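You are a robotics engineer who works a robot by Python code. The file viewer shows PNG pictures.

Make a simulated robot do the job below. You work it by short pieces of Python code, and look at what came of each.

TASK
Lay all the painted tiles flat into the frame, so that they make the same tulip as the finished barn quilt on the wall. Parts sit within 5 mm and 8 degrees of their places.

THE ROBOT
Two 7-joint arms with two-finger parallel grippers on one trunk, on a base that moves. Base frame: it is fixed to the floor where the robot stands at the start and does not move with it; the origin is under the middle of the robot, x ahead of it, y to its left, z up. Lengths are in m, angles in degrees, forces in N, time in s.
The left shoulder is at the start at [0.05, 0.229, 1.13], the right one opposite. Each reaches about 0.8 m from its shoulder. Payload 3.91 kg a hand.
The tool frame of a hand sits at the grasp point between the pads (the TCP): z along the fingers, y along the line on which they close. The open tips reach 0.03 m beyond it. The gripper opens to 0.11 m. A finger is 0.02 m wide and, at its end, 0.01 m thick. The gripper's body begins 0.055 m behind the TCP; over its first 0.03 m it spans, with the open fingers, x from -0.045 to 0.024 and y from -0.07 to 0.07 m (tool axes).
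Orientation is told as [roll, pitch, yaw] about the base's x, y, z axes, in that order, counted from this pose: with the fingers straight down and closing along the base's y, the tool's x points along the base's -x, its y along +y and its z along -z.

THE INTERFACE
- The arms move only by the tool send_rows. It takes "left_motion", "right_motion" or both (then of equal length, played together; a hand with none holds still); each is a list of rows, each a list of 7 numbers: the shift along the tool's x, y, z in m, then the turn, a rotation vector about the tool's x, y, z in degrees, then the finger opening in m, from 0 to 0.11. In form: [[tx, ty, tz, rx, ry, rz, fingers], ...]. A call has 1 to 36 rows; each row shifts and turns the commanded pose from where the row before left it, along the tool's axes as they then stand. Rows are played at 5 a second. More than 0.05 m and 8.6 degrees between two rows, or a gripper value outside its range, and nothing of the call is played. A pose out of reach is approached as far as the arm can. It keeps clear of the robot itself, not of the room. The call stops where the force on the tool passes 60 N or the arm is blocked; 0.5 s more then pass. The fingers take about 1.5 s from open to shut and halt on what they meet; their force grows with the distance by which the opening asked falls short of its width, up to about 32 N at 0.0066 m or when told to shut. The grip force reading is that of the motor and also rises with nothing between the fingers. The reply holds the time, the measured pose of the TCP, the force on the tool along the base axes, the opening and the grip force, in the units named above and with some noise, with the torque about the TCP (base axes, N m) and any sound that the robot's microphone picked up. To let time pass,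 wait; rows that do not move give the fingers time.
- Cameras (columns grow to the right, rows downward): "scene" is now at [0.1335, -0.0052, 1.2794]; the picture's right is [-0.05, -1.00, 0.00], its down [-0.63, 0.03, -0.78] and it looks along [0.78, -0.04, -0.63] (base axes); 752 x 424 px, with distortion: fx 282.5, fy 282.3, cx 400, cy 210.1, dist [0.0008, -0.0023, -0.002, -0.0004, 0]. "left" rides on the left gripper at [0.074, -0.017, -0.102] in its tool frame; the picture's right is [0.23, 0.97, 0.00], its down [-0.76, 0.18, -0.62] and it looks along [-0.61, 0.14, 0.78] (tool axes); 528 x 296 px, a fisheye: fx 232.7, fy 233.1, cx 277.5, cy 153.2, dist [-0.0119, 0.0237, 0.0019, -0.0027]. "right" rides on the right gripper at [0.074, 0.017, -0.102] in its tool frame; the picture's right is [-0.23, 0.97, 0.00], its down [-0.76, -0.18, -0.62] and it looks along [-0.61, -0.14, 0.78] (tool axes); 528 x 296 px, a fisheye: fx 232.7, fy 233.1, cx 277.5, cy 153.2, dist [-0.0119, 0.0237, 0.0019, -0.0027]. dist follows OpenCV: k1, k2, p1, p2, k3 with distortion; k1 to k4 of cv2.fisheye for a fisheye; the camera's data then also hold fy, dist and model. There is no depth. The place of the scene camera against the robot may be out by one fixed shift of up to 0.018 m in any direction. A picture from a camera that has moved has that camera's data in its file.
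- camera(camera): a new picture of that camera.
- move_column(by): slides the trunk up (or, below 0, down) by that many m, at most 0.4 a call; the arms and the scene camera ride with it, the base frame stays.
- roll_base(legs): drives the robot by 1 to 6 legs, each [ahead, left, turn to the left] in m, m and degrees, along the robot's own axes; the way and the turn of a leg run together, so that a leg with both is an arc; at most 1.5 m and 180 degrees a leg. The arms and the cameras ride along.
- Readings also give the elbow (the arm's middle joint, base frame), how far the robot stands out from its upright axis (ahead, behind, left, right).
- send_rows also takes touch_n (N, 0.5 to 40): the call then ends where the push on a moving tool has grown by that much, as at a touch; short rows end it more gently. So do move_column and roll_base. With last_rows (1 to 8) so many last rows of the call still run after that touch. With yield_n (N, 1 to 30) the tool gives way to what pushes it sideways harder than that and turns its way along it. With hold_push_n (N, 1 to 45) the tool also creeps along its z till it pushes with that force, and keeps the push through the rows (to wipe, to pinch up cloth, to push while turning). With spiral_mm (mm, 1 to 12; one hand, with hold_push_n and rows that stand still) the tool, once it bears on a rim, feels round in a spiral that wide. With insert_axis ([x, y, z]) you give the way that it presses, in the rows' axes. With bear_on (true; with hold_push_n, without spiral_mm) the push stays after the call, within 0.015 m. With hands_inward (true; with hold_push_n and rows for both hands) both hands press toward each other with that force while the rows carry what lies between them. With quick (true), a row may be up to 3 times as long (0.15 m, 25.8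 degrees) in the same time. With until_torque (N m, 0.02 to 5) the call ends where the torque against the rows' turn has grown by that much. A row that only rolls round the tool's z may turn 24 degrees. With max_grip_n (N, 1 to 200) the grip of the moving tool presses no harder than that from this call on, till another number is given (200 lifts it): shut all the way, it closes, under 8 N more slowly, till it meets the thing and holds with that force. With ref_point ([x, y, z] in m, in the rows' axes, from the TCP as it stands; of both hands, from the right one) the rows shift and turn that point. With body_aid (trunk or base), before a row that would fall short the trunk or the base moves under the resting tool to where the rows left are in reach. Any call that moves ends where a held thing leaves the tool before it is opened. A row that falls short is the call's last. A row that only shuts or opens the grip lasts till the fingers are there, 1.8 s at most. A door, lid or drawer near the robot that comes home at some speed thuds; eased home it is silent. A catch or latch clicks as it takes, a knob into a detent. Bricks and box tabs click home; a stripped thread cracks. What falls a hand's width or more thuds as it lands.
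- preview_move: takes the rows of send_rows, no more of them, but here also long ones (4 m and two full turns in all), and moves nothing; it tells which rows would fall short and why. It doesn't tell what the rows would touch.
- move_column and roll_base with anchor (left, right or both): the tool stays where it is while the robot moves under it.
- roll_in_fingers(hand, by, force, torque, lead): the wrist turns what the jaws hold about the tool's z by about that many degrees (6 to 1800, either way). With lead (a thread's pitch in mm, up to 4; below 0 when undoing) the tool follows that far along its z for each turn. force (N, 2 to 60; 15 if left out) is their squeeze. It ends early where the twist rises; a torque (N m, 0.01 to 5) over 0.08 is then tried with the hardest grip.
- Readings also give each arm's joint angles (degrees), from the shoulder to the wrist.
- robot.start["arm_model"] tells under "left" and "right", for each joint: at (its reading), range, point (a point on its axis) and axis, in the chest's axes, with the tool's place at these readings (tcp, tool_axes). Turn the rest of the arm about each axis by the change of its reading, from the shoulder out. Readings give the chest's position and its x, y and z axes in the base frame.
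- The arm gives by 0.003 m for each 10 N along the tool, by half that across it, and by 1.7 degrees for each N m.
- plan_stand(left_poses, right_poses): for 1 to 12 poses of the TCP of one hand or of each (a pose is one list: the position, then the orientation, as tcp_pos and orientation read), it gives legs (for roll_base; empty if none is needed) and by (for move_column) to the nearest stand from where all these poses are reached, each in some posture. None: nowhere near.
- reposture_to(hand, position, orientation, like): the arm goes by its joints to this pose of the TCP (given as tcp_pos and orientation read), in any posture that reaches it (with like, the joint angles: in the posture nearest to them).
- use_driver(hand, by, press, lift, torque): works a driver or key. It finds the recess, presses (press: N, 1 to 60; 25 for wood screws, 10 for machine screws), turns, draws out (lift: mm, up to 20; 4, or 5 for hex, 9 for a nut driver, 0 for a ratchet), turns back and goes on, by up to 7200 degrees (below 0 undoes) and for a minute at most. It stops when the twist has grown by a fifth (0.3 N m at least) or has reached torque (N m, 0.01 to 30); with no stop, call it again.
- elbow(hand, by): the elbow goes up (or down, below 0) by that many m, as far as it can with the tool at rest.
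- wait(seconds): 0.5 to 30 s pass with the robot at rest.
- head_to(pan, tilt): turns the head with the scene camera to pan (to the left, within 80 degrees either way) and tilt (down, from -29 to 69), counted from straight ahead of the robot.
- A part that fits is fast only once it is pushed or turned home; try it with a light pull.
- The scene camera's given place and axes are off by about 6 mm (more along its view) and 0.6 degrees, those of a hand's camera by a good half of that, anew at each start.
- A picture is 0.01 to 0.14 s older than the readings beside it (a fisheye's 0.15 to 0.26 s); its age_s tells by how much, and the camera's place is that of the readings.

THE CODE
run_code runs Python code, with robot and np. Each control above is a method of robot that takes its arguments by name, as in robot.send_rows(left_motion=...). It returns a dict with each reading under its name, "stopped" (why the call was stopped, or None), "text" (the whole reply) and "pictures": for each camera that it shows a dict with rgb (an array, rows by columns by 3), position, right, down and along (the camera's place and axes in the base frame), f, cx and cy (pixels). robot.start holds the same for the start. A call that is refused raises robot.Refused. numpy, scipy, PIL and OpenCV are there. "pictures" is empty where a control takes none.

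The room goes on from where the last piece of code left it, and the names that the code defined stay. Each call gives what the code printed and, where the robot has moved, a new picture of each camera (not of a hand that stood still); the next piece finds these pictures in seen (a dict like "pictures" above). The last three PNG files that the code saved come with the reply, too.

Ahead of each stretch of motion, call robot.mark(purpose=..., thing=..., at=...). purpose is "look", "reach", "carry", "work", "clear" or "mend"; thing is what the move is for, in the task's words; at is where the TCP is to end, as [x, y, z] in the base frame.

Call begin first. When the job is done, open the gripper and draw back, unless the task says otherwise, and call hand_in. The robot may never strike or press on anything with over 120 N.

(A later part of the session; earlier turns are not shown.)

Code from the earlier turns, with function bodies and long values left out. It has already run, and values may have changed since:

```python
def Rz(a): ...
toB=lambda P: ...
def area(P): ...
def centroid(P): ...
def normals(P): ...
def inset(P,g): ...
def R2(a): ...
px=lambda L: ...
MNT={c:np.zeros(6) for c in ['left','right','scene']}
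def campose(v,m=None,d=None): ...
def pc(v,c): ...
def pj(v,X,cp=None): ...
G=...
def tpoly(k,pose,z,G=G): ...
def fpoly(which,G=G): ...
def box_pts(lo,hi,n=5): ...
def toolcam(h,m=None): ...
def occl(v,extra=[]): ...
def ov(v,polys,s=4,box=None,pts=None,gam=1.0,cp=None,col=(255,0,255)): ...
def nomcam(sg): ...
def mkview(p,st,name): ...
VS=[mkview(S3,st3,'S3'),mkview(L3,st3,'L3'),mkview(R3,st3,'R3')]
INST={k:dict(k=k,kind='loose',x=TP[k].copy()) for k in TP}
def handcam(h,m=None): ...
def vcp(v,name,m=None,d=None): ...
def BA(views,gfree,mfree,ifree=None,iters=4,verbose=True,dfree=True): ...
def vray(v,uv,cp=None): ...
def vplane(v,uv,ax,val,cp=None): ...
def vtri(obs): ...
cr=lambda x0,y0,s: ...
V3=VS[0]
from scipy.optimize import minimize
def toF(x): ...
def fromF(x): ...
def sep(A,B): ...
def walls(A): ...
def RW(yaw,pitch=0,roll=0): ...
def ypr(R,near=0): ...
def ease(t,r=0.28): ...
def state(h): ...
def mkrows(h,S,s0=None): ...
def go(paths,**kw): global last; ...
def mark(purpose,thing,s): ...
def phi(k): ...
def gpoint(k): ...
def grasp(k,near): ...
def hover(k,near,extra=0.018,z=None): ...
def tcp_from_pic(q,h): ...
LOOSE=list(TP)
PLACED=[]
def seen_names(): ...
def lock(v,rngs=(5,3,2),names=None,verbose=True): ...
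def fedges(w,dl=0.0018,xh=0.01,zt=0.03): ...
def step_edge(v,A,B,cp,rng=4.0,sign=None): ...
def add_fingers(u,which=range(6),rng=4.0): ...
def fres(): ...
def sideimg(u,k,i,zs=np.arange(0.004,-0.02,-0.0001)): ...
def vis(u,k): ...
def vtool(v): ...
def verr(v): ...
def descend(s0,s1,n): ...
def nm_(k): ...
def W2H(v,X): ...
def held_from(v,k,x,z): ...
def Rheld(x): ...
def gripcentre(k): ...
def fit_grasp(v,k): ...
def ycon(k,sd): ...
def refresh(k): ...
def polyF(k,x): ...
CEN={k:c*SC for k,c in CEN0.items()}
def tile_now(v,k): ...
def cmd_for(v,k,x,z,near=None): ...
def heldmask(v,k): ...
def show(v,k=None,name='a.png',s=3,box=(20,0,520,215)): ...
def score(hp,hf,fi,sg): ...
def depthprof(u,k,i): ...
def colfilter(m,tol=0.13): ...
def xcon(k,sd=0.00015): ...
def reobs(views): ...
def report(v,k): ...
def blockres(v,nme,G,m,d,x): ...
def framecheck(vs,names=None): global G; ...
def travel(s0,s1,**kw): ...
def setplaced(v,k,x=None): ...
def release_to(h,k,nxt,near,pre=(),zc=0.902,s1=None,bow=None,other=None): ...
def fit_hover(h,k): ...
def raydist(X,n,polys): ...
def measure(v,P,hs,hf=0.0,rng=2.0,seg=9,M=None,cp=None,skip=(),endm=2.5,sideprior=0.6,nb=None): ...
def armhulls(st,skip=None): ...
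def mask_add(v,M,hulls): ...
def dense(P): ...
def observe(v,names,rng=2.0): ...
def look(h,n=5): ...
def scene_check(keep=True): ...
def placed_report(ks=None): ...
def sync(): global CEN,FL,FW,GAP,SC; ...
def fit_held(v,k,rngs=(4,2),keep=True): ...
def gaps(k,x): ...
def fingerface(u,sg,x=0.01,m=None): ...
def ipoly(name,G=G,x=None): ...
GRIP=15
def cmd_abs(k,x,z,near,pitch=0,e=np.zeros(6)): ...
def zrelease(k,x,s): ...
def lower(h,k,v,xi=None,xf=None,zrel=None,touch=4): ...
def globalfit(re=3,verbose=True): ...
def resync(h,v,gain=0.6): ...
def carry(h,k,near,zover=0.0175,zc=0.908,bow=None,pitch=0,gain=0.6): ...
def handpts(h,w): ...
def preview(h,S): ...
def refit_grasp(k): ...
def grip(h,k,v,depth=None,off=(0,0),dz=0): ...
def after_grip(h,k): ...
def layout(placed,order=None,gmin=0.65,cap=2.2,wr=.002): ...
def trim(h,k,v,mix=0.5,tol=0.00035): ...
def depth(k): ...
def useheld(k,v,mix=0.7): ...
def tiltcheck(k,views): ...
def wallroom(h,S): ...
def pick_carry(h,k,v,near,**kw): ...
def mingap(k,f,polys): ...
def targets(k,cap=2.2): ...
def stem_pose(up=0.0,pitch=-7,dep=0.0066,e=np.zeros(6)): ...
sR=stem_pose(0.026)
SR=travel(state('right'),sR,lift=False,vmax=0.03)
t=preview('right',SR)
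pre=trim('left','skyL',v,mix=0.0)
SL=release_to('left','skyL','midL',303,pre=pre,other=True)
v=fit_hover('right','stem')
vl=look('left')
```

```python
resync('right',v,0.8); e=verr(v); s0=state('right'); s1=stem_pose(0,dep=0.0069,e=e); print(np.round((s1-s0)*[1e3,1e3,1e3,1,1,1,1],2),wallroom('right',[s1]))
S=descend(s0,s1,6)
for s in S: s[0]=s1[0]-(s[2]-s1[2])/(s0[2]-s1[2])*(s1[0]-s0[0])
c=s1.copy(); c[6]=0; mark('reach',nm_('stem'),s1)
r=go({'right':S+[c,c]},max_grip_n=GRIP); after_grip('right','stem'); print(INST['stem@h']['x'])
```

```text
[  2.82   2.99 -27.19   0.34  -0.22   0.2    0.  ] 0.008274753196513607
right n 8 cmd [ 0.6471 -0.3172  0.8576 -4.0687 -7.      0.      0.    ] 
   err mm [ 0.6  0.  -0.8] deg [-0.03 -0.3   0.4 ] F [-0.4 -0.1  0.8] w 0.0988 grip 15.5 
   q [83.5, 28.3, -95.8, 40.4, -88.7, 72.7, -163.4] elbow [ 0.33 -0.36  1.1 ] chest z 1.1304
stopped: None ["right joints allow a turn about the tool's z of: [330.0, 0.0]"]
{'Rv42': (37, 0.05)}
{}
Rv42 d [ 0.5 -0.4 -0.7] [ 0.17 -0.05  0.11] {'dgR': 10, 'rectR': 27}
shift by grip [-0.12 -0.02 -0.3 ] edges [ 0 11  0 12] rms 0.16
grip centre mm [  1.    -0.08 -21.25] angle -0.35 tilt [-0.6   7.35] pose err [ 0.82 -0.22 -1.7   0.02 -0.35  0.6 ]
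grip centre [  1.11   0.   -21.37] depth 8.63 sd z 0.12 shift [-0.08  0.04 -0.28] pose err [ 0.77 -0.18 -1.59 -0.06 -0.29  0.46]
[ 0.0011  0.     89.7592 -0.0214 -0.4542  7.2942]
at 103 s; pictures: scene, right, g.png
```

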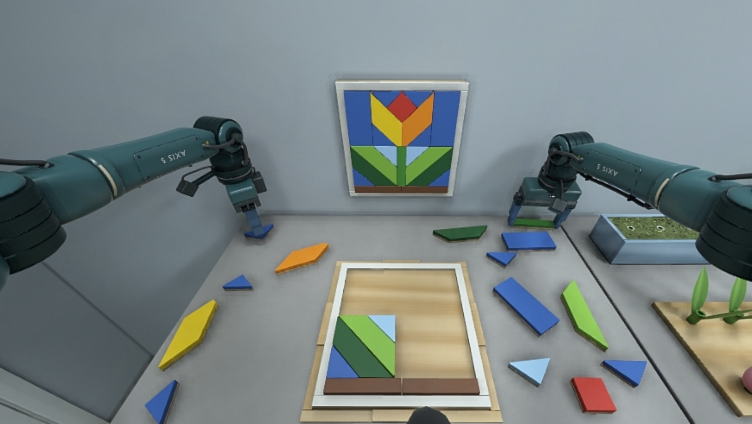

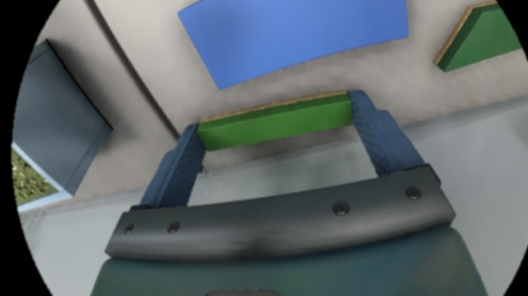

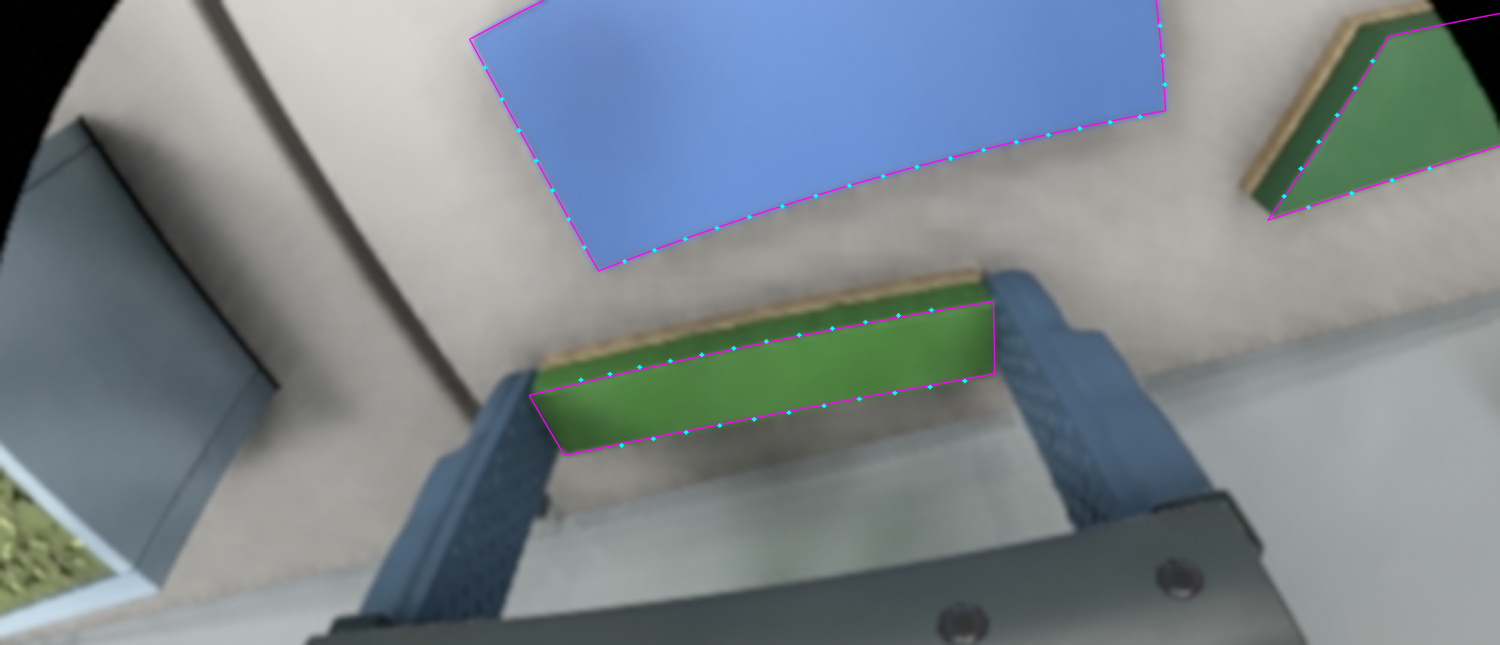

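```python
vg=INST['stem@h']['vg']; add_fingers(vg,[0,3],2.0); globalfit(re=0,verbose=False); refit_grasp('stem')
v=carry('right','stem',-90,zover=0.019,pitch=-7.2,gain=0.5)
```

```text
Rv42 0 0.4 29.5 | Rv42 3 -0.1 34.5 | 
fit 4.0s
grip centre [  1.19   0.   -21.45] depth 8.55 sd z 0.11 shift [-0.06 -0.03 -0.23] pose err [ 0.5  -0.1  -1.51 -0.06 -0.29  0.44]
target stem [-0.73  0.32  0.82 -1.23  2.2 ] tight later {'dgR': 1.6, 'lgR': 1.6, 'rectR': 1.7, 'rectL': 1.3, 'midR': 1.6, 'midL': 1.3, 'petR': 1.9, 'petL': 1.5, 'red': 1.8}
room to the wall mm 8.2
22 every row is in reach
right n 22 cmd [  0.3429   0.0097   0.8838 -89.4215  -7.2      0.       0.    ] 
   err mm [ 1.2 -0.2 -0.5] deg [0.02 0.2  0.  ] F [ 0.6  0.3 -0.2] w 0.0988 grip 15.4 
   q [87.9, 10.2, -98.5, 106.7, -93.9, 89.1, 6.1] elbow [ 0.36 -0.26  1.11] chest z 1.1291
stopped: None ["right joints allow a turn about the tool's z of: [170.0, -170.0]"]
{'Rv43': (112, 0.4)}
{}
Rv43 d [-0.8 -0.9 -1.1] [-0.05  0.05  0.22] {'dgR': 10, 'brR@p': 3, 'brL@p': 18, 'corL@p': 6, 'dgL@p': 17, 'lgL@p': 22, 'skyL@p': 17, 'fi': 7, 'fo': 12}
in hand change [ 0.3  -0.02  0.28 -0.28  0.06  0.52] edges [ 0 11  0  9] rms 0.23
neighbours moved by {'skyL@p': [0.3, -0.0, 0.0]}
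tile off nominal mm [ 1.1  -2.26] deg 0.1 over seat 18.2 tilt [ 0.47 -0.29] pose err [ 0.29 -1.1  -0.76  0.1   0.2  -0.03]
gaps mm {'brR': 2.8, 'brL': 2.5, 'lgL': 3.2, 'skyL': 3.3}
at 107 s; pictures: scene, right, a.png
```

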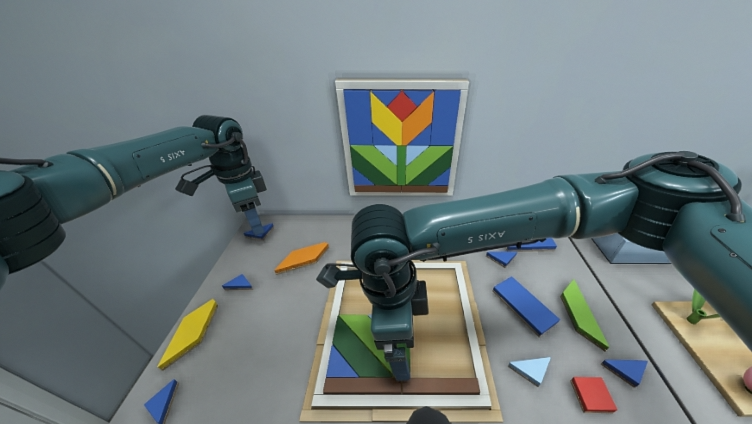

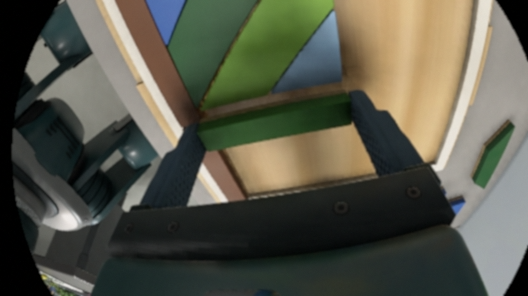

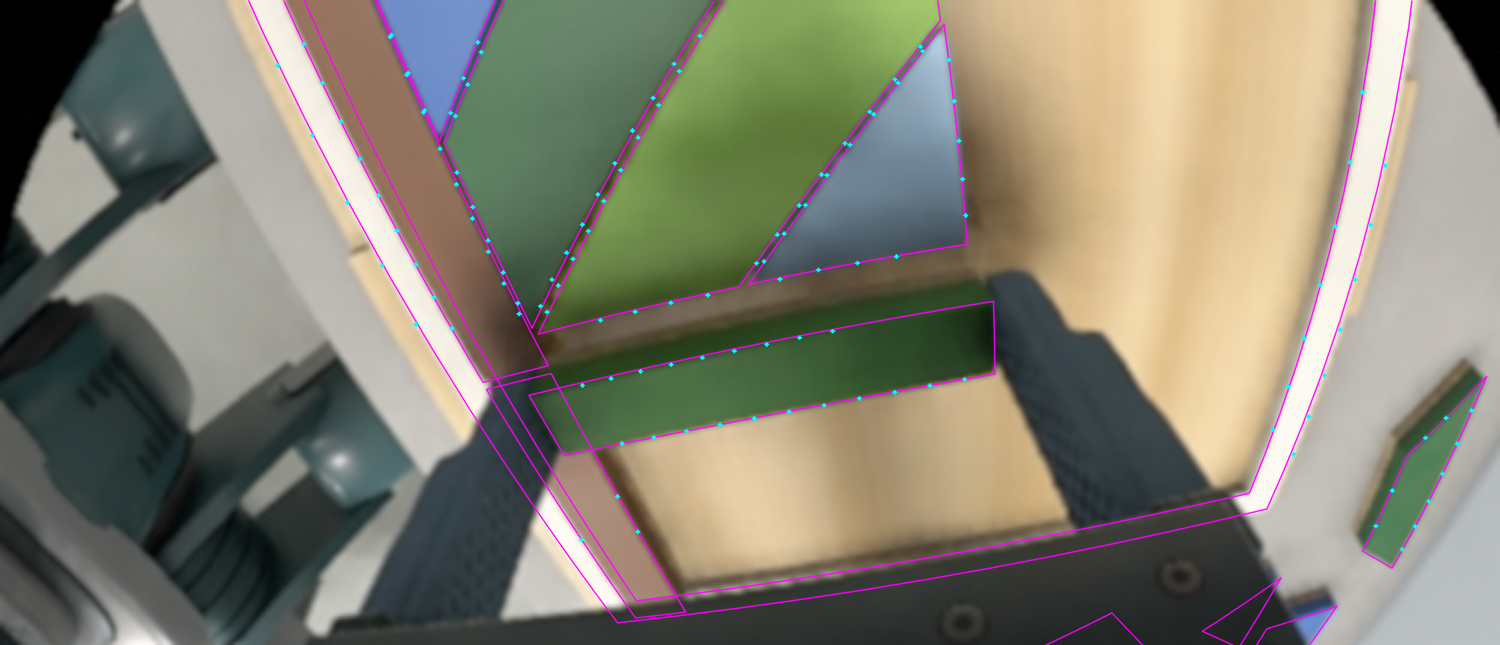

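```python
globalfit(re=1); refresh('stem'); report(v,'stem'); placed_report()
v=lower('right','stem',v)
```

```text
{'Lv36': (45, 0.16), 'Lv37': (114, 0.11), 'Lv38': (113, 0.13), 'Rv39': (56, 0.11), 'Sv40': (253, 0.09), 'Lv41': (46, 0.17), 'Rv42': (60, 0.12), 'Rv43': (112, 0.26)}
{'zt': (0.8349, 0.0004), 'g': (0.0005, 0.0), 'sc': (0.9983, 0.0011), 'fx': (0.387, 0.0001), 'fy': (0.0073, 0.0001), 'fa': (0.2807, 0.0342), 'fl': (0.2314, 0.0002), 'fw': (0.2211, 0.0002), 'rw': (0.0131, 0.0001), 'zr': (0.8359, 0.0004), 'bs': (0.045, 0.0171), 'bl': (0.065, 0.0218), 'br': (0.1171, 0.0348), 'dl': (0.0012, 0.0001), 'xh': (0.0097, 0.0001), 'ztip': (0.0298, 0.0004), 'fbs': (0.157, 0.0328), 'fbl': (0.2715, 0.0298), 'fbr': (0.3211, 0.0717), 'zq': (0.8436, 0.0004)}
left [-1.0138 -0.9829  5.1476] [-0.113  -0.0408 -0.1377] sd [0.1 0.3 0.4]
right [2.9385 0.1369 0.8232] [-0.0249  0.0668 -0.215 ] sd [0.2 0.3 0.4]
scene [-10.2054   0.6862 -14.7963] [ 0.497  -0.033  -0.3964] sd [0.4 0.6 0.4]
fit 4.4s
tile off nominal mm [ 1.19 -2.22] deg 0.13 over seat 18.3 tilt [ 0.47 -0.27] pose err [ 0.36 -0.94 -0.56  0.08  0.19 -0.03]
   brR off mm [-0.72 -0.69] deg 0.02
   brL off mm [-0.53  0.6 ] deg 0.19
   corL off mm [-1.22  0.71] deg 0.32
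   dgL off mm [-0.13  1.04] deg -0.48
   lgL off mm [-0.44 -0.11] deg -0.14
   skyL off mm [0.37 0.22] deg 0.29
target stem [-0.67  0.24  0.88 -1.31  2.2 ] tight later {'dgR': 1.5, 'lgR': 1.5, 'rectR': 1.7, 'rectL': 1.3, 'midR': 1.6, 'midL': 1.3, 'petR': 1.8, 'petL': 1.4, 'red': 1.7}
release height 10.7 correction [-0.3   0.91 -0.4  -0.13]
right n 10 cmd [  0.341    0.0122   0.8762 -89.5551  -7.2      0.       0.    ] 
   err mm [ 1.1 -1.3 -0. ] deg [0.16 0.2  0.  ] F [0.  0.1 0. ] w 0.0988 grip 15.6 
   q [87.2, 9.6, -99.1, 106.3, -94.6, 88.6, 6.5] elbow [ 0.36 -0.26  1.11] chest z 1.1291
stopped: None ["right joints allow a turn about the tool's z of: [170.0, -170.0]"]
{'Rv44': (100, 0.27)}
{}
Rv44 d [-0.1  0.3 -0.1] [-0.12  0.15  0.16] {'dgR': 10, 'brR@p': 1, 'brL@p': 18, 'corL@p': 8, 'dgL@p': 18, 'lgL@p': 16, 'skyL@p': 11, 'fi': 6, 'fo': 12}
in hand change [ 0.38 -0.02  0.23 -0.29  0.05  0.54] edges [ 0 11  0 12] rms 0.21
neighbours moved by {}
tile off nominal mm [-0.68  0.49] deg 0.16 over seat 11.6 tilt [ 0.46 -0.3 ] pose err [ 0.34 -0.7   0.35  0.23  0.23 -0.01]
gaps mm {'brR': 1.0, 'brL': 0.7, 'dgL': 2.7, 'lgL': 0.4, 'skyL': 0.5}
at 109 s; pictures: scene, right, a.png
```

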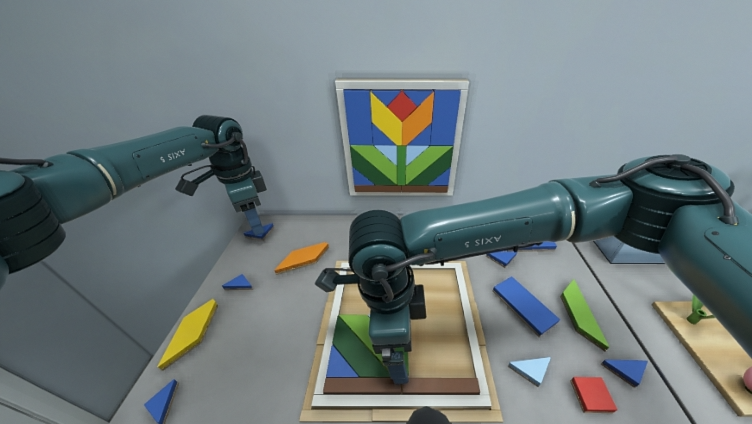

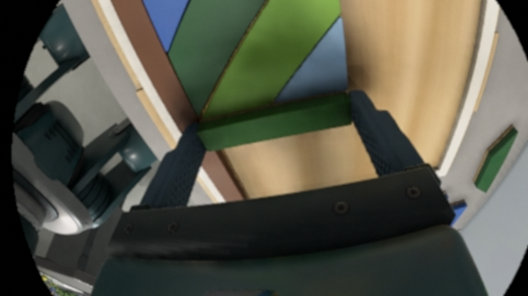

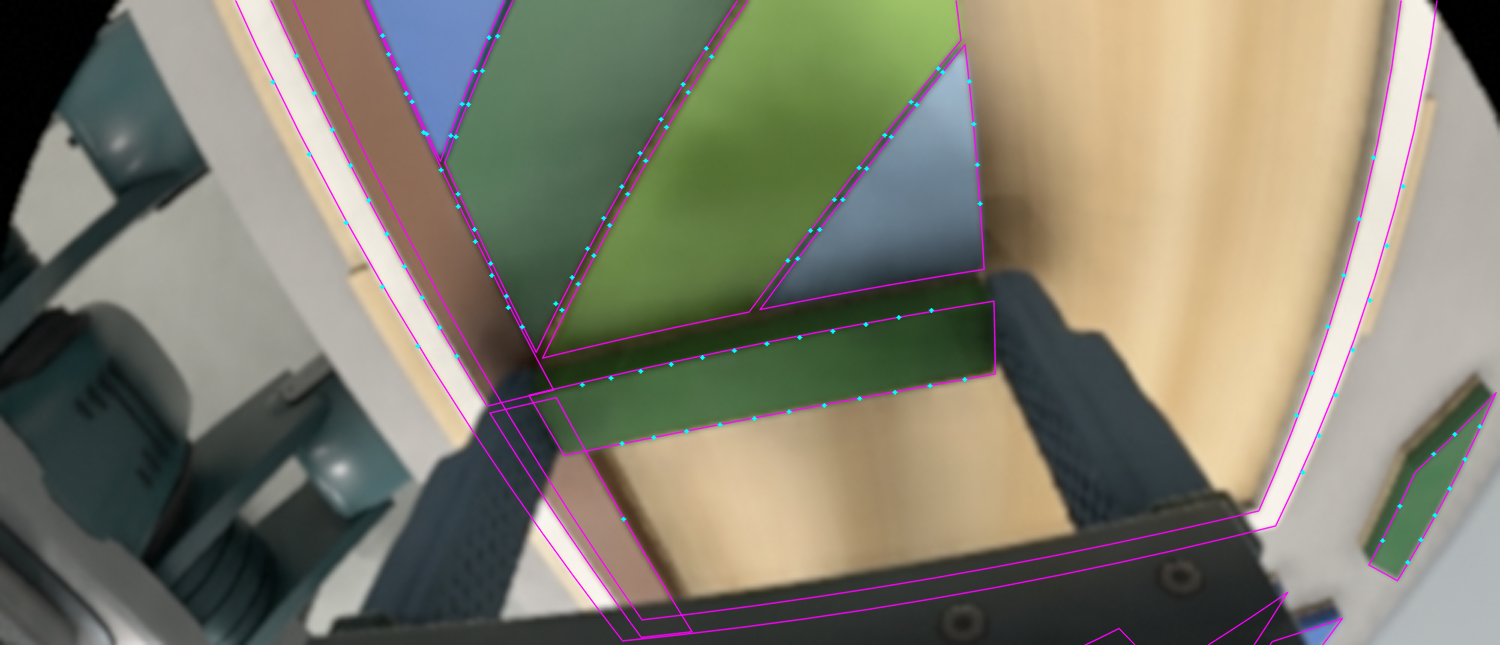

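```python
resync('right',v,0.6); pre=trim('right','stem',v,mix=0.5)
r=release_to('right','stem','corR',-91,pre=pre)
v=fit_hover('right','corR'); show(v); vs=scene_check()
```

```text
target stem [-0.7   0.28  0.85 -1.27  2.2 ] tight later {'dgR': 1.6, 'lgR': 1.6, 'rectR': 1.7, 'rectL': 1.3, 'midR': 1.6, 'midL': 1.3, 'petR': 1.9, 'petL': 1.4, 'red': 1.7}
trim [ 0.    0.   -0.79 -0.28]
room to the wall mm 261.2
18 every row is in reach
right n 1 cmd [  0.3412   0.0118   0.8765 -89.4146  -7.0639  -0.0069   0.107 ] 
   err mm [ 1.1 -0.8 -0.2] deg [-0.39  0.06  0.11] F [ 0.2  0.2 -0.2] w 0.1065 grip 0.0 
   q [87.2, 9.6, -99.1, 106.3, -94.6, 88.6, 6.9] elbow [ 0.36 -0.26  1.11] chest z 1.1291
stopped: None ["right joints allow a turn about the tool's z of: [170.0, -170.0]"]
right n 18 cmd [  0.304   -0.3408   0.885  -90.8847   0.       0.       0.0522] 
   err mm [-1.9 -2.3  0.2] deg [-0.12 -0.1   0.3 ] F [-0.5 -0.2  0.9] w 0.0544 grip 0.2 
   q [86.3, 88.1, -99.7, 132.7, -99.5, 80.1, -43.7] elbow [ 0.08 -0.54  1.13] chest z 1.1339
stopped: None ["right joints allow a turn about the tool's z of: [210.0, -120.0]"]
{'Rv45': (59, 0.1)}
{}
Rv45 d [ 0.1  0.9 -0.9] [-0.06  0.04 -0.  ] {'lgR': 30, 'corR': 17, 'red': 12}
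tile update [ 0.02  0.09 -0.13] pose err [-2.21 -1.38  0.08 -0.1  -0.12  0.23]
scene residuals px {'brR@p': (17, 0.32), 'brL@p': (18, 0.29), 'corL@p': (10, 0.1), 'dgL@p': (17, 0.18), 'lgL@p': (17, 0.23), 'skyL@p': (8, 0.08), 'stem@p': (13, 0.25)}
at 114 s; pictures: scene, right, a.png
```

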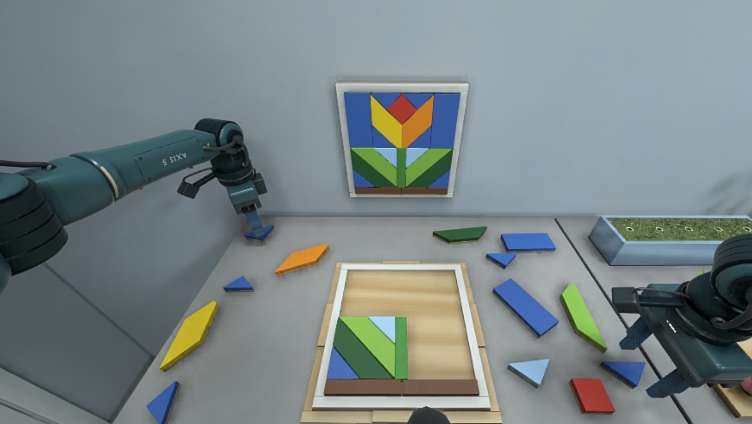

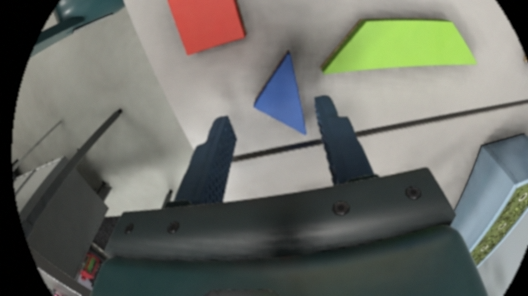

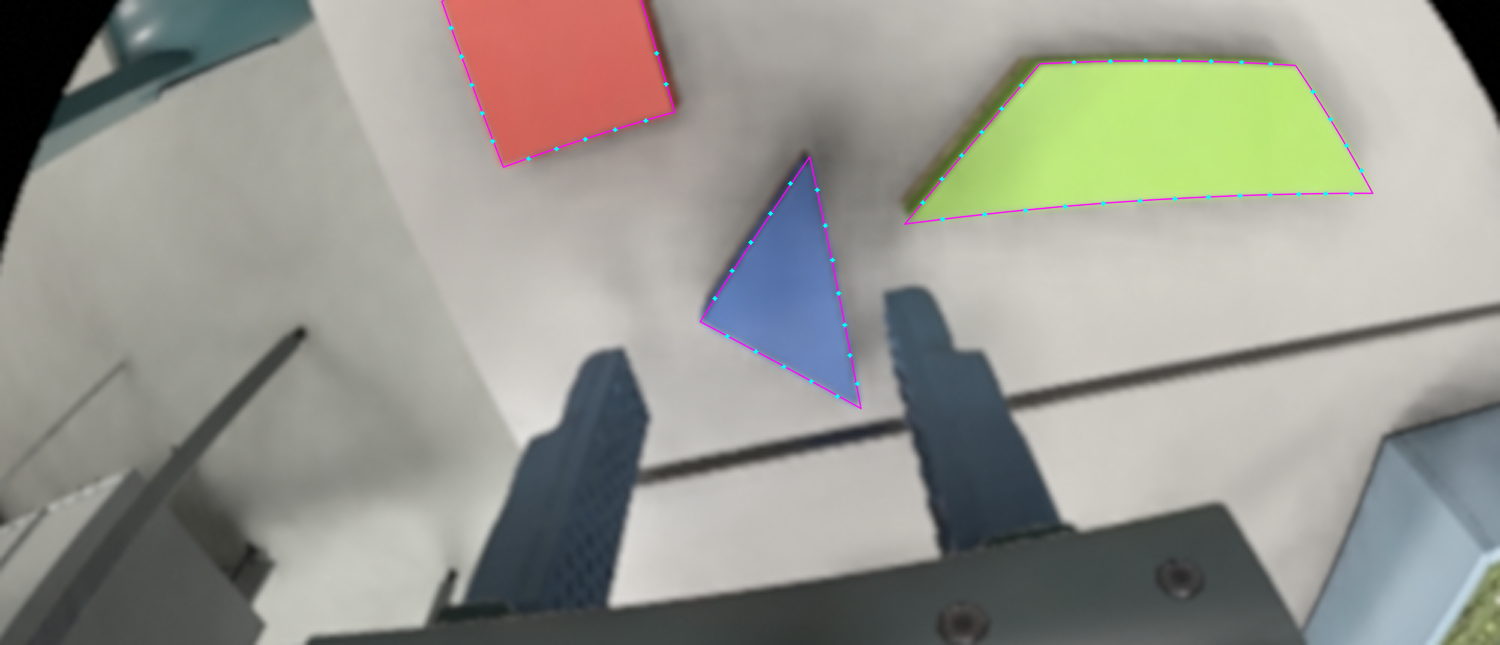

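```python
globalfit(verbose=False); placed_report(PLACED[-3:])
def fingerroom(k,p,y,w):
    m=(9,None)
    for sg in(1,-1):
        Q=np.array([[-.01,sg*w/2],[.01,sg*w/2],[.01,sg*(w/2+.011)],[-.01,sg*(w/2+.011)]])@R2(y).T+p; Q=Q if area(Q)>0 else Q[::-1]
        for j in LOOSE:
            if j!=k: m=min(m,(sep(ipoly(j)[:,:2],Q)[0],j))
    return round(m[0]*1e3,1),m[1]
for k in LOOSE:
    p,y,w=grasp(k,0); print(k,round(w*1e3,1),[fingerroom(k,p,y,w+x) for x in(.020,.010)])
```

```text
fit 8.4s
   lgL off mm [-0.5  -0.13] deg -0.21
   skyL off mm [0.33 0.17] deg 0.26
   stem off mm [-0.94  0.15] deg 0.51
midL 34.2 [(np.float64(72.7), 'topL'), (np.float64(77.6), 'petR')]
topL 28.8 [(np.float64(18.7), 'petL'), (np.float64(22.5), 'petL')]
topR 28.8 [(np.float64(40.6), 'petL'), (np.float64(40.6), 'petL')]
petL 41.4 [(np.float64(69.5), 'topR'), (np.float64(69.5), 'topR')]
petR 41.4 [(np.float64(89.4), 'midL'), (np.float64(92.3), 'midL')]
dgR 34.4 [(np.float64(30.1), 'midR'), (np.float64(35.1), 'midR')]
rectR 49.0 [(np.float64(30.2), 'midR'), (np.float64(30.2), 'midR')]
midR 34.2 [(np.float64(9.3), 'rectR'), (np.float64(9.4), 'rectR')]
rectL 49.0 [(np.float64(34.3), 'lgR'), (np.float64(38.4), 'lgR')]
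lgR 34.4 [(np.float64(11.6), 'rectL'), (np.float64(15.8), 'rectL')]
skyR 34.2 [(np.float64(34.1), 'rectL'), (np.float64(36.2), 'rectL')]
corR 34.2 [(np.float64(4.2), 'lgR'), (np.float64(4.4), 'lgR')]
red 41.4 [(np.float64(27.6), 'corR'), (np.float64(27.6), 'corR')]
at 114 s; pictures: none, as the robot has not moved
```

```python
resync('right',v,0.5); DEPTH=0.0066
v=pick_carry('right','corR',v,-45,gain=0.5)
```

```text
step [  2.2   1.5 -26.9] 0.05 width 0.0342 wall 330.7
right n 7 cmd [  0.3051  -0.3401   0.8582 -90.8952  -0.0229   0.132    0.    ] 
   err mm [1.  0.5 2. ] deg [ 0.1  -0.08  0.17] F [0.3 0.3 0.2] w 0.0337 grip 16.1 
   q [82.8, 85.8, -101.7, 130.9, -103.3, 76.0, -42.4] elbow [ 0.09 -0.54  1.13] chest z 1.1339
stopped: None ["right joints allow a turn about the tool's z of: [210.0, -130.0]"]
{'Rv47': (48, 0.1)}
{}
Rv47 d [ 0.2  0.4 -1. ] [-0.06  0.   -0.12] {'lgR': 34, 'red': 14}
shift by grip [1.53 0.11 0.41] edges [5 3 1] rms 0.1
grip centre mm [  1.64   0.13 -24.2 ] angle 0.41 tilt [-0.25  0.11] pose err [ 0.22  0.97  0.88 -0.05 -0.08  0.12]
grip centre [  1.67   0.15 -24.17] depth 5.83 sd z 0.11 shift [1.58 0.06 0.56] pose err [ 0.24  0.91  0.84 -0.02 -0.03  0.14]
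target corR [-0.5  -0.2   0.54  1.05  2.2 ] tight later {'dgR': 1.3, 'lgR': 1.3, 'rectR': 1.7, 'rectL': 1.3, 'midR': 1.8, 'petL': 1.4, 'red': 1.7}
room to the wall mm 308.9
15 every row is in reach
right n 15 cmd [  0.3044  -0.0883   0.8859 -45.2387   0.       0.       0.    ] 
   err mm [-0.5 -0.2  1.1] deg [-0.16 -0.2   0.  ] F [-0.3 -0.2  0.5] w 0.0337 grip 15.3 
   q [87.6, 33.6, -100.2, 129.5, -99.0, 82.6, -38.0] elbow [ 0.32 -0.38  1.12] chest z 1.1339
stopped: None ["right joints allow a turn about the tool's z of: [210.0, -130.0]"]
{'Rv48': (59, 0.4)}
{}
Rv48 d [ 0.7 -0.  -0.3] [0.05 0.12 0.02] {'brR@p': 12, 'lgL@p': 6, 'skyL@p': 13, 'stem@p': 15, 'fi': 4, 'fo': 9}
in hand change [-0.3  -0.09 -0.36 -0.03  0.01  0.03] edges [5 3 1] rms 0.33
neighbours moved by {}
tile off nominal mm [0.57 0.79] deg -0.12 over seat 19.1 tilt [0.19 0.32] pose err [ 0.   -0.18  1.07 -0.12 -0.15 -0.09]
gaps mm {'right': 1.9, 'brR': 2.3}
at 120 s; pictures: scene, right, g.png, a.png
```

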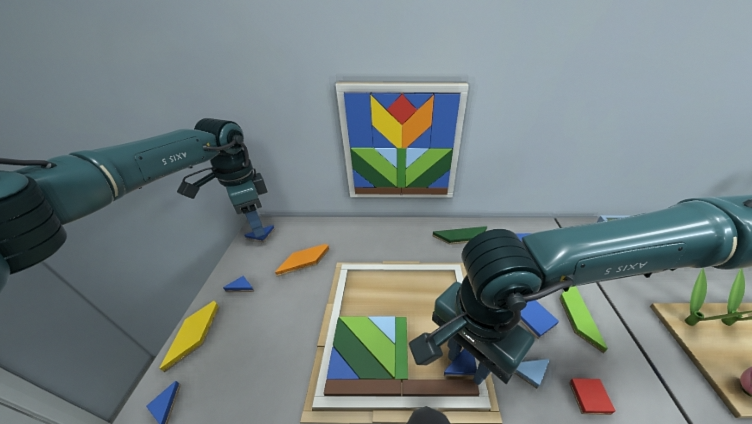

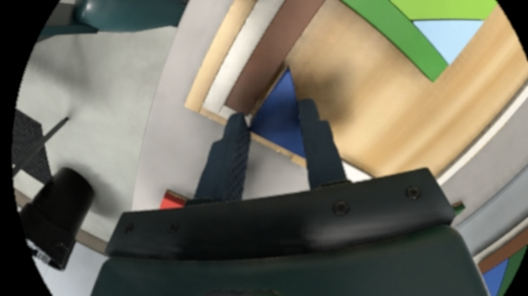

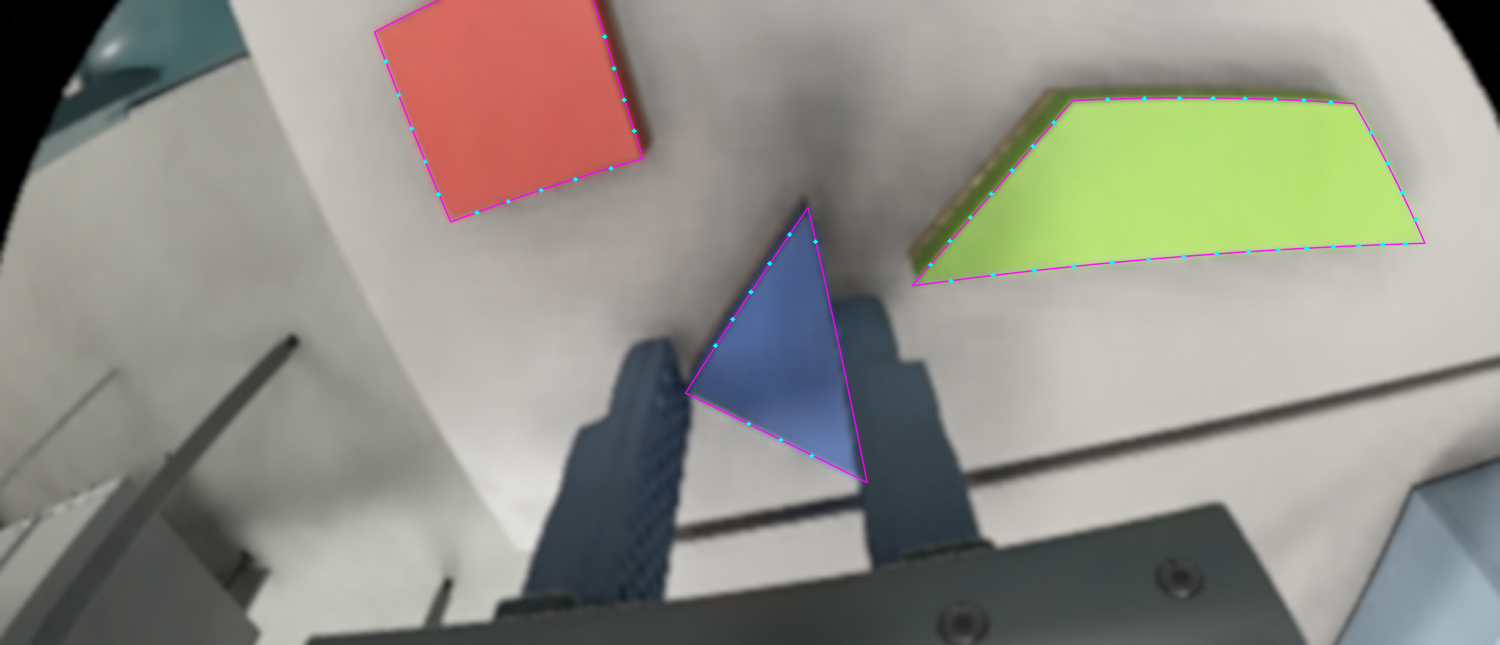

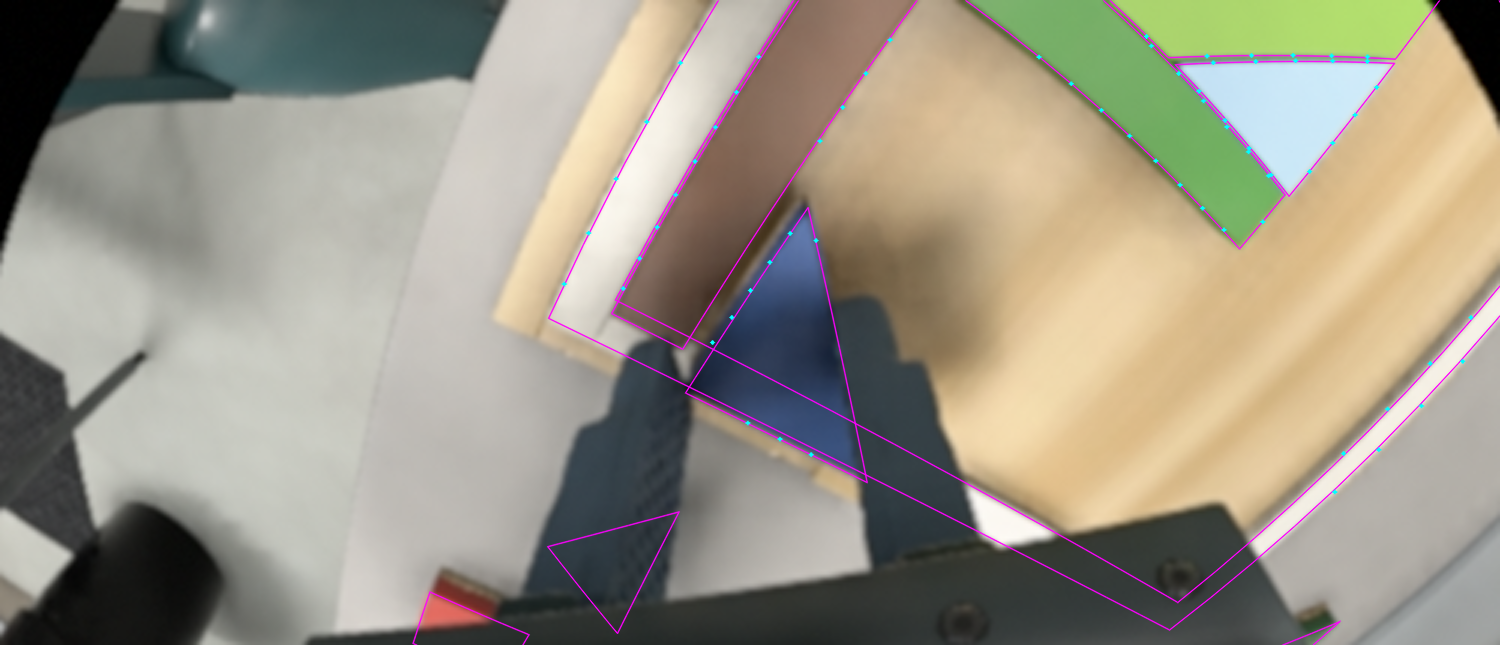

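```python
def observe(v,names,rng=2.0):
    pl=[n for n in names if n.endswith('@p')] if 'pl' not in v else v['pl']; PP={n:ipoly(n) for n in pl}
    M2=mask_add(v,v['M'],[dense(np.r_[P,P-[0,0,.012]]) for P in PP.values()]) if pl else v['M']
    for nme in names:
        if nme in v.get('drop',()): continue
        if nme in('fi','fo'): m=measure(v,fpoly(nme),G['hr'],M=M2,seg=13,rng=rng)
        elif nme.endswith('@p'): m=measure(v,PP[nme],G['hp'],G['hf'],M=v['M'],rng=rng,seg=9 if v['cam']=='scene' else 13,nb=[P[:,:2] for n,P in PP.items() if n!=nme])
        else: m=measure(v,ipoly(nme),G['hp'],G['hf'],M=v['M'] if '@' in nme else M2,rng=rng,cp=vcp(v,nme),seg=9 if v['cam']=='scene' else 11)
        m=colfilter(m)
        if len(m): v['obs'][nme]=m
        else: v['obs'].pop(nme,None)
def resid(u,only=None):
    o={}
    for n in u['obs']:
        if only and not (n.endswith('@p') or n in('fi','fo')): continue
        r=blockres(u,n,G,MNT[u['cam']],u['d'],INST[n]['x'] if n in INST else None)*u['obs'][n][:,6]; e=u['obs'][n][:,0].astype(int)
        o[n]={int(i):round(float(np.median(r[e==i])),1) for i in np.unique(e)}
    print(u['name'],o)
globalfit(re=6); refresh('corR'); report(v,'corR'); placed_report()
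for u in VS[-7:]: resid(u,True)
```

```text
{'Lv41': (46, 0.17), 'Rv42': (60, 0.12), 'Rv43': (124, 0.2), 'Rv44': (112, 0.17), 'Rv45': (59, 0.08), 'Sv46': (250, 0.1), 'Rv47': (57, 0.1), 'Rv48': (67, 0.3)}
{'zt': (0.8349, 0.0004), 'g': (0.0005, 0.0), 'sc': (0.9992, 0.001), 'fx': (0.387, 0.0001), 'fy': (0.0073, 0.0001), 'fa': (0.2898, 0.0308), 'fl': (0.2314, 0.0002), 'fw': (0.2212, 0.0001), 'rw': (0.0131, 0.0001), 'zr': (0.836, 0.0004), 'bs': (0.0447, 0.0154), 'bl': (0.0592, 0.0207), 'br': (0.0814, 0.0313), 'dl': (0.0012, 0.0001), 'xh': (0.0097, 0.0001), 'ztip': (0.0298, 0.0004), 'fbs': (0.1645, 0.0296), 'fbl': (0.2843, 0.0294), 'fbr': (0.5032, 0.0461), 'zq': (0.8437, 0.0004)}
left [-1.009  -0.9429  5.0593] [-0.109  -0.041  -0.1391] sd [0.1 0.3 0.4]
right [3.0471 0.0089 0.8898] [-0.0528  0.0302 -0.2382] sd [0.2 0.3 0.4]
scene [-10.2484   0.5488 -15.0171] [ 0.4958 -0.0219 -0.3984] sd [0.4 0.5 0.4]
fit 10.5s
tile off nominal mm [0.51 0.76] deg -0.19 over seat 19.0 tilt [0.18 0.32] pose err [-0.07 -0.19  1.23 -0.12 -0.15 -0.08]
   brR off mm [-0.75 -0.64] deg -0.06
   brL off mm [-0.55  0.55] deg 0.17
   corL off mm [-1.23  0.65] deg 0.34
   dgL off mm [-0.2  1. ] deg -0.54
   lgL off mm [-0.54 -0.11] deg -0.22
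   skyL off mm [0.27 0.09] deg 0.27
   stem off mm [-0.92  0.13] deg 0.45
Rv42 {}
Rv43 {'brR@p': {0: 0.3, 2: 0.0}, 'brL@p': {0: 0.1, 2: 0.4}, 'corL@p': {1: -0.1, 2: -0.2}, 'dgL@p': {1: 0.3, 2: -0.4, 3: 0.3}, 'lgL@p': {0: -0.1, 1: -0.5, 2: 0.1}, 'skyL@p': {0: -0.0, 1: 0.1, 2: -0.1}, 'fi': {1: 0.0}, 'fo': {1: -0.1, 3: 0.0}}
Rv44 {'brR@p': {0: 0.3}, 'brL@p': {0: 0.0, 2: 0.4}, 'corL@p': {1: -0.1, 2: -0.2}, 'dgL@p': {1: 0.4, 2: -0.3, 3: 0.4}, 'lgL@p': {0: -0.1, 2: 0.0}, 'skyL@p': {0: 0.1, 2: 0.0}, 'fi': {1: -0.0}, 'fo': {1: -0.1, 3: 0.1}}
Rv45 {}
Sv46 {'brR@p': {0: 0.0, 1: 1.3, 2: 0.1, 3: 0.0}, 'brL@p': {0: -0.0, 1: -1.1, 2: 0.2, 3: 0.0}, 'corL@p': {0: 0.0, 1: -0.1, 2: -0.1}, 'dgL@p': {0: 0.0, 1: 0.2, 2: -0.2, 3: 0.1}, 'lgL@p': {0: -0.0, 1: -0.4, 2: 0.2, 3: -0.3}, 'skyL@p': {0: -0.1, 1: 0.0, 2: 0.0}, 'stem@p': {1: 0.1, 2: 0.1, 3: 0.3}, 'fi': {0: 0.1, 1: -0.2, 2: 0.1}, 'fo': {0: -0.0, 1: -0.2, 2: -0.0}}
Rv47 {}
Rv48 {'brR@p': {0: -0.4, 2: -0.5}, 'lgL@p': {1: -0.1, 2: 0.2}, 'skyL@p': {0: -0.1, 1: -0.3, 2: -0.0}, 'stem@p': {1: 0.1, 2: -0.0, 3: 0.4}, 'fi': {1: -0.1}, 'fo': {1: -0.2, 3: 0.2}}
at 120 s; pictures: none, as the robot has not moved
```

```python
def dtest(u,names,gam):
    w=dict(u); w['rgb']=(160*(np.clip(u['rgb'],0,255)/160)**gam).astype(np.float32); PP={n:ipoly(n) for n in u['pl']}
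    M2=mask_add(u,u['M'],[dense(np.r_[P,P-[0,0,.012]]) for P in PP.values()]); o={}
    for n in names:
        if n in('fi','fo'): m=measure(w,fpoly(n),G['hr'],M=M2,seg=13,sideprior=.6**gam)
        elif n.endswith('@p'): m=measure(w,PP[n],G['hp'],G['hf'],M=u['M'],seg=13,nb=[P[:,:2] for j,P in PP.items() if j!=n],sideprior=.6**gam)
        else: m=measure(w,ipoly(n),G['hp'],G['hf'],M=M2,seg=11,sideprior=.6**gam)
        o[n]={int(i):round(float(np.median(m[m[:,0]==i,7])),2) for i in np.unique(m[:,0])}
    print(u['name'],gam,o)
U={u['name']:u for u in VS}
for nm,names in[('Rv48',['brR@p','stem@p','skyL@p','fi','fo']),('Rv43',['brL@p','dgL@p','lgL@p','dgR','fi','fo']),('Rv47',['lgR','red']),('Lv37',['brL@p','dgL@p','fi','fo'])]:
    for gam in(1,2.2): dtest(U[nm],names,gam)
```

```text
Rv48 1 {'brR@p': {0: 0.53, 2: 0.61}, 'stem@p': {1: -0.01, 2: 0.09, 3: -0.33}, 'skyL@p': {0: 0.18, 1: 0.35, 2: 0.09}, 'fi': {1: 0.59}, 'fo': {1: 0.66, 3: 0.31}}
Rv48 2.2 {'brR@p': {0: 0.6, 2: 1.03}, 'stem@p': {1: 0.08, 2: 0.37, 3: -0.04}, 'skyL@p': {0: 0.07, 1: 0.05, 2: -0.17}, 'fi': {1: 0.39}, 'fo': {1: 0.56, 3: 0.24}}
Rv43 1 {'brL@p': {0: -0.01, 2: -0.29}, 'dgL@p': {1: -0.24, 2: 0.44, 3: -0.22}, 'lgL@p': {0: 0.21, 1: 0.62, 2: -0.05}, 'dgR': {0: 0.14, 1: -0.13, 3: -0.16}, 'fi': {1: 0.47}, 'fo': {1: 0.61, 3: 0.5}}
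Rv43 2.2 {'brL@p': {0: 0.28, 2: -0.35}, 'dgL@p': {1: -0.05, 2: 0.53, 3: 0.15}, 'lgL@p': {0: -0.16, 1: 0.9, 2: 0.02}, 'dgR': {0: -0.05, 1: 0.22, 3: 0.09}, 'fi': {1: 0.22}, 'fo': {1: 0.52, 3: 0.36}}
Rv47 1 {'lgR': {0: -0.06, 1: 0.05, 2: 0.02, 3: 0.16}, 'red': {0: 0.13, 1: 0.14, 2: 0.02}}
Rv47 2.2 {'lgR': {0: -0.3, 1: -0.25, 2: 0.01, 3: 0.05}, 'red': {0: 0.27, 1: -0.25, 2: -0.28}}
Lv37 1 {'brL@p': {0: 0.02, 2: -0.14, 3: 0.04}, 'dgL@p': {0: -0.01, 1: -0.05, 2: 0.3, 3: -0.12}, 'fi': {1: 0.33, 2: 0.33}, 'fo': {0: 0.3, 1: 0.29, 2: 0.3}}
Lv37 2.2 {'brL@p': {0: 0.17, 2: 0.16, 3: 0.13}, 'dgL@p': {0: 0.08, 1: 0.11, 2: 0.38, 3: 0.16}, 'fi': {1: 0.24, 2: 0.14}, 'fo': {0: 0.26, 1: 0.24, 2: 0.22}}
at 120 s; pictures: none, as the robot has not moved
```

```python
useheld('corR',v,0.3)
v=lower('right','corR',v)
```

```text
target corR [-0.54 -0.2   0.45  1.03  2.2 ] tight later {'dgR': 1.3, 'lgR': 1.3, 'rectR': 1.7, 'rectL': 1.3, 'midR': 1.7, 'petL': 1.4, 'red': 1.7}
release height 6.6 correction [ 0.05  0.18 -0.4   0.28]
right n 12 cmd [  0.3035  -0.0894   0.8734 -44.9607   0.       0.       0.    ] 
   err mm [1.5 1.  1.1] deg [-0.44 -0.2   0.  ] F [0.6 0.1 0.2] w 0.0337 grip 15.9 
   q [86.1, 33.5, -101.5, 128.7, -101.2, 81.7, -38.2] elbow [ 0.32 -0.39  1.11] chest z 1.1339
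stopped: stopped in row 9 (right hand): the force on the tool changed by as much as was asked; the commanded pose now lies on the row's line, as far along as the tool got ["right joints allow a turn about the tool's z of: [220.0, -130.0]", "stopped in row 9 (right hand): the force on the tool changed by as much as was asked; the commanded pose now lies on the row's line, as far along as the tool got"]
{'Rv49': (64, 0.26)}
{}
Rv49 d [-0.1 -0.4 -0.5] [0.02 0.1  0.04] {'brR@p': 12, 'lgL@p': 5, 'skyL@p': 11, 'stem@p': 16, 'fi': 6, 'fo': 14}
in hand change [-0.06 -0.11 -0.28 -0.03  0.01  0.03] edges [5 3 1] rms 0.24
neighbours moved by {'brR@p': [-0.1, -0.0, -0.3]}
tile off nominal mm [1.24 0.65] deg -0.33 over seat 6.1 tilt [0.17 0.33] pose err [ 0.69 -0.52 -0.38 -0.45 -0.18 -0.09]
gaps mm {'right': 1.6, 'brR': 3.3}
at 122 s; pictures: scene, right, a.png
```

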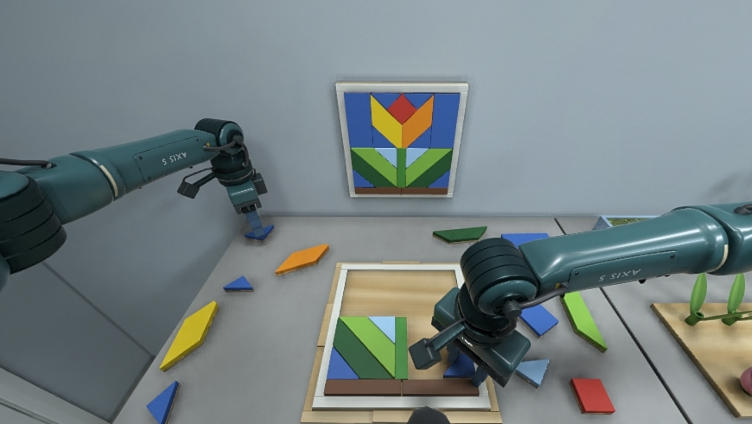

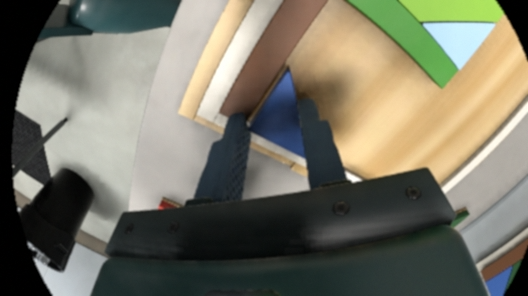

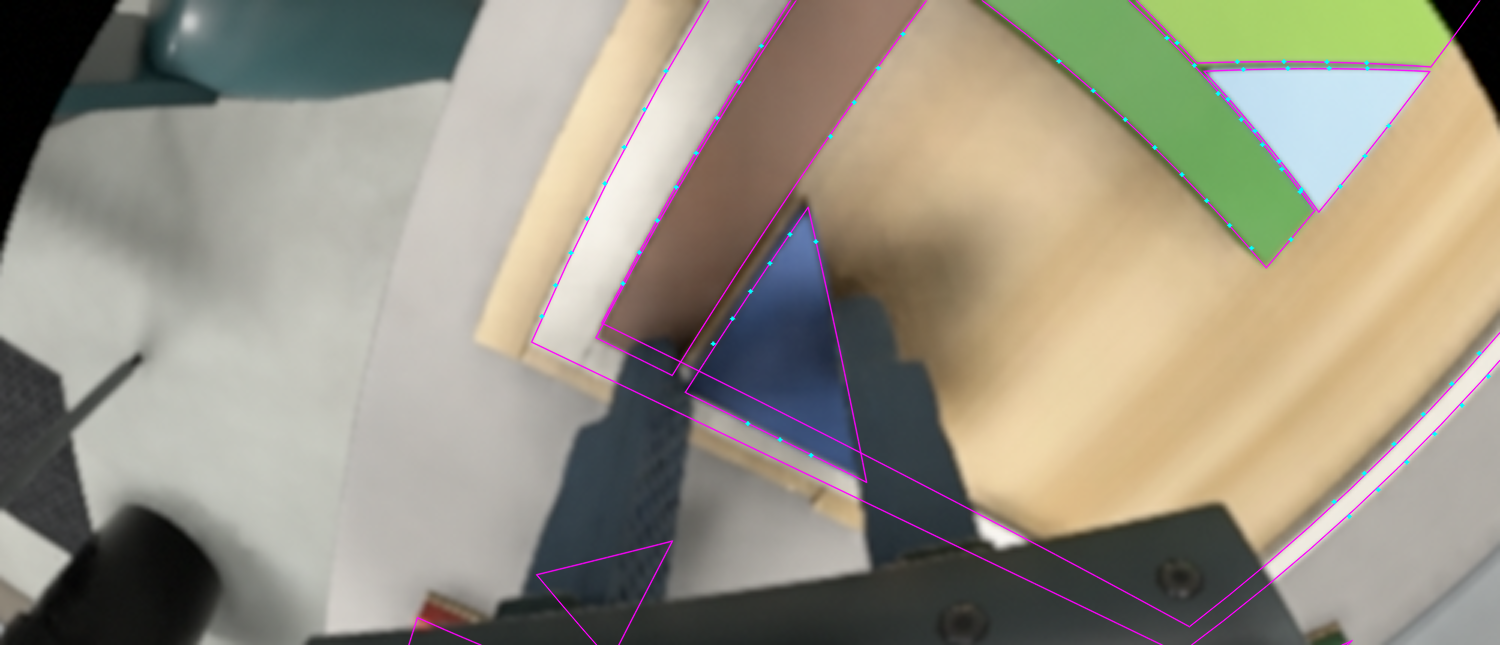

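```python
v['zrel']=0.0069
resync('right',v,0.6); pre=trim('right','corR',v,mix=0.3); pre=[(state('right')+pre[0])/2+[0,0,.0003,0,0,0,0]]+pre
r=release_to('right','corR','dgR',-82,pre=pre)
v=fit_hover('right','dgR'); show(v); vs=scene_check()
```

```text
target corR [-0.54 -0.15  0.37  1.03  2.2 ] tight later {'dgR': 1.3, 'lgR': 1.3, 'rectR': 1.7, 'rectL': 1.3, 'midR': 1.7, 'petL': 1.4, 'red': 1.7}
trim [-1.72 -0.83  0.83  0.41]
room to the wall mm 6.4
17 every row is in reach
right n 4 cmd [  0.3032  -0.0893   0.8751 -44.8155  -0.1065  -0.052    0.0524] 
   err mm [-1.   0.5 -2.1] deg [-0.08  0.01 -0.15] F [-0.1  0.3  3.9] w 0.0526 grip 0.1 
   q [86.0, 33.7, -101.5, 129.2, -101.3, 81.7, -38.5] elbow [ 0.32 -0.39  1.11] chest z 1.134
stopped: None ["right joints allow a turn about the tool's z of: [220.0, -130.0]"]
right n 17 cmd [  0.6127  -0.1372   0.885  -81.6545   0.       0.       0.0524] 
   err mm [ 0.   1.2 -1.9] deg [ 0.25 -0.4   0.  ] F [-0.9  0.7 -0.2] w 0.0525 grip 0.0 
   q [85.9, 13.9, -95.1, 47.9, -89.1, 83.0, -64.6] elbow [ 0.36 -0.28  1.11] chest z 1.133
stopped: None ["right joints allow a turn about the tool's z of: [230.0, -100.0]"]
{'Rv50': (73, 0.28)}
{}
Rv50 d [ 0.4  0.2 -0.2] [ 0.02  0.   -0.15] {'dgR': 32, 'rectL': 8, 'skyR': 5, 'red': 4, 'fi': 11, 'fo': 13}
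tile update [-0.01 -0.03  0.06] pose err [ 0.06  1.86 -1.75  0.1  -0.32  0.03]
scene residuals px {'brR@p': (16, 0.4), 'brL@p': (18, 0.34), 'corL@p': (10, 0.09), 'dgL@p': (18, 0.18), 'lgL@p': (18, 0.18), 'skyL@p': (8, 0.13), 'stem@p': (13, 0.16), 'corR@p': (10, 0.34)}
at 127 s; pictures: scene, right, a.png
```

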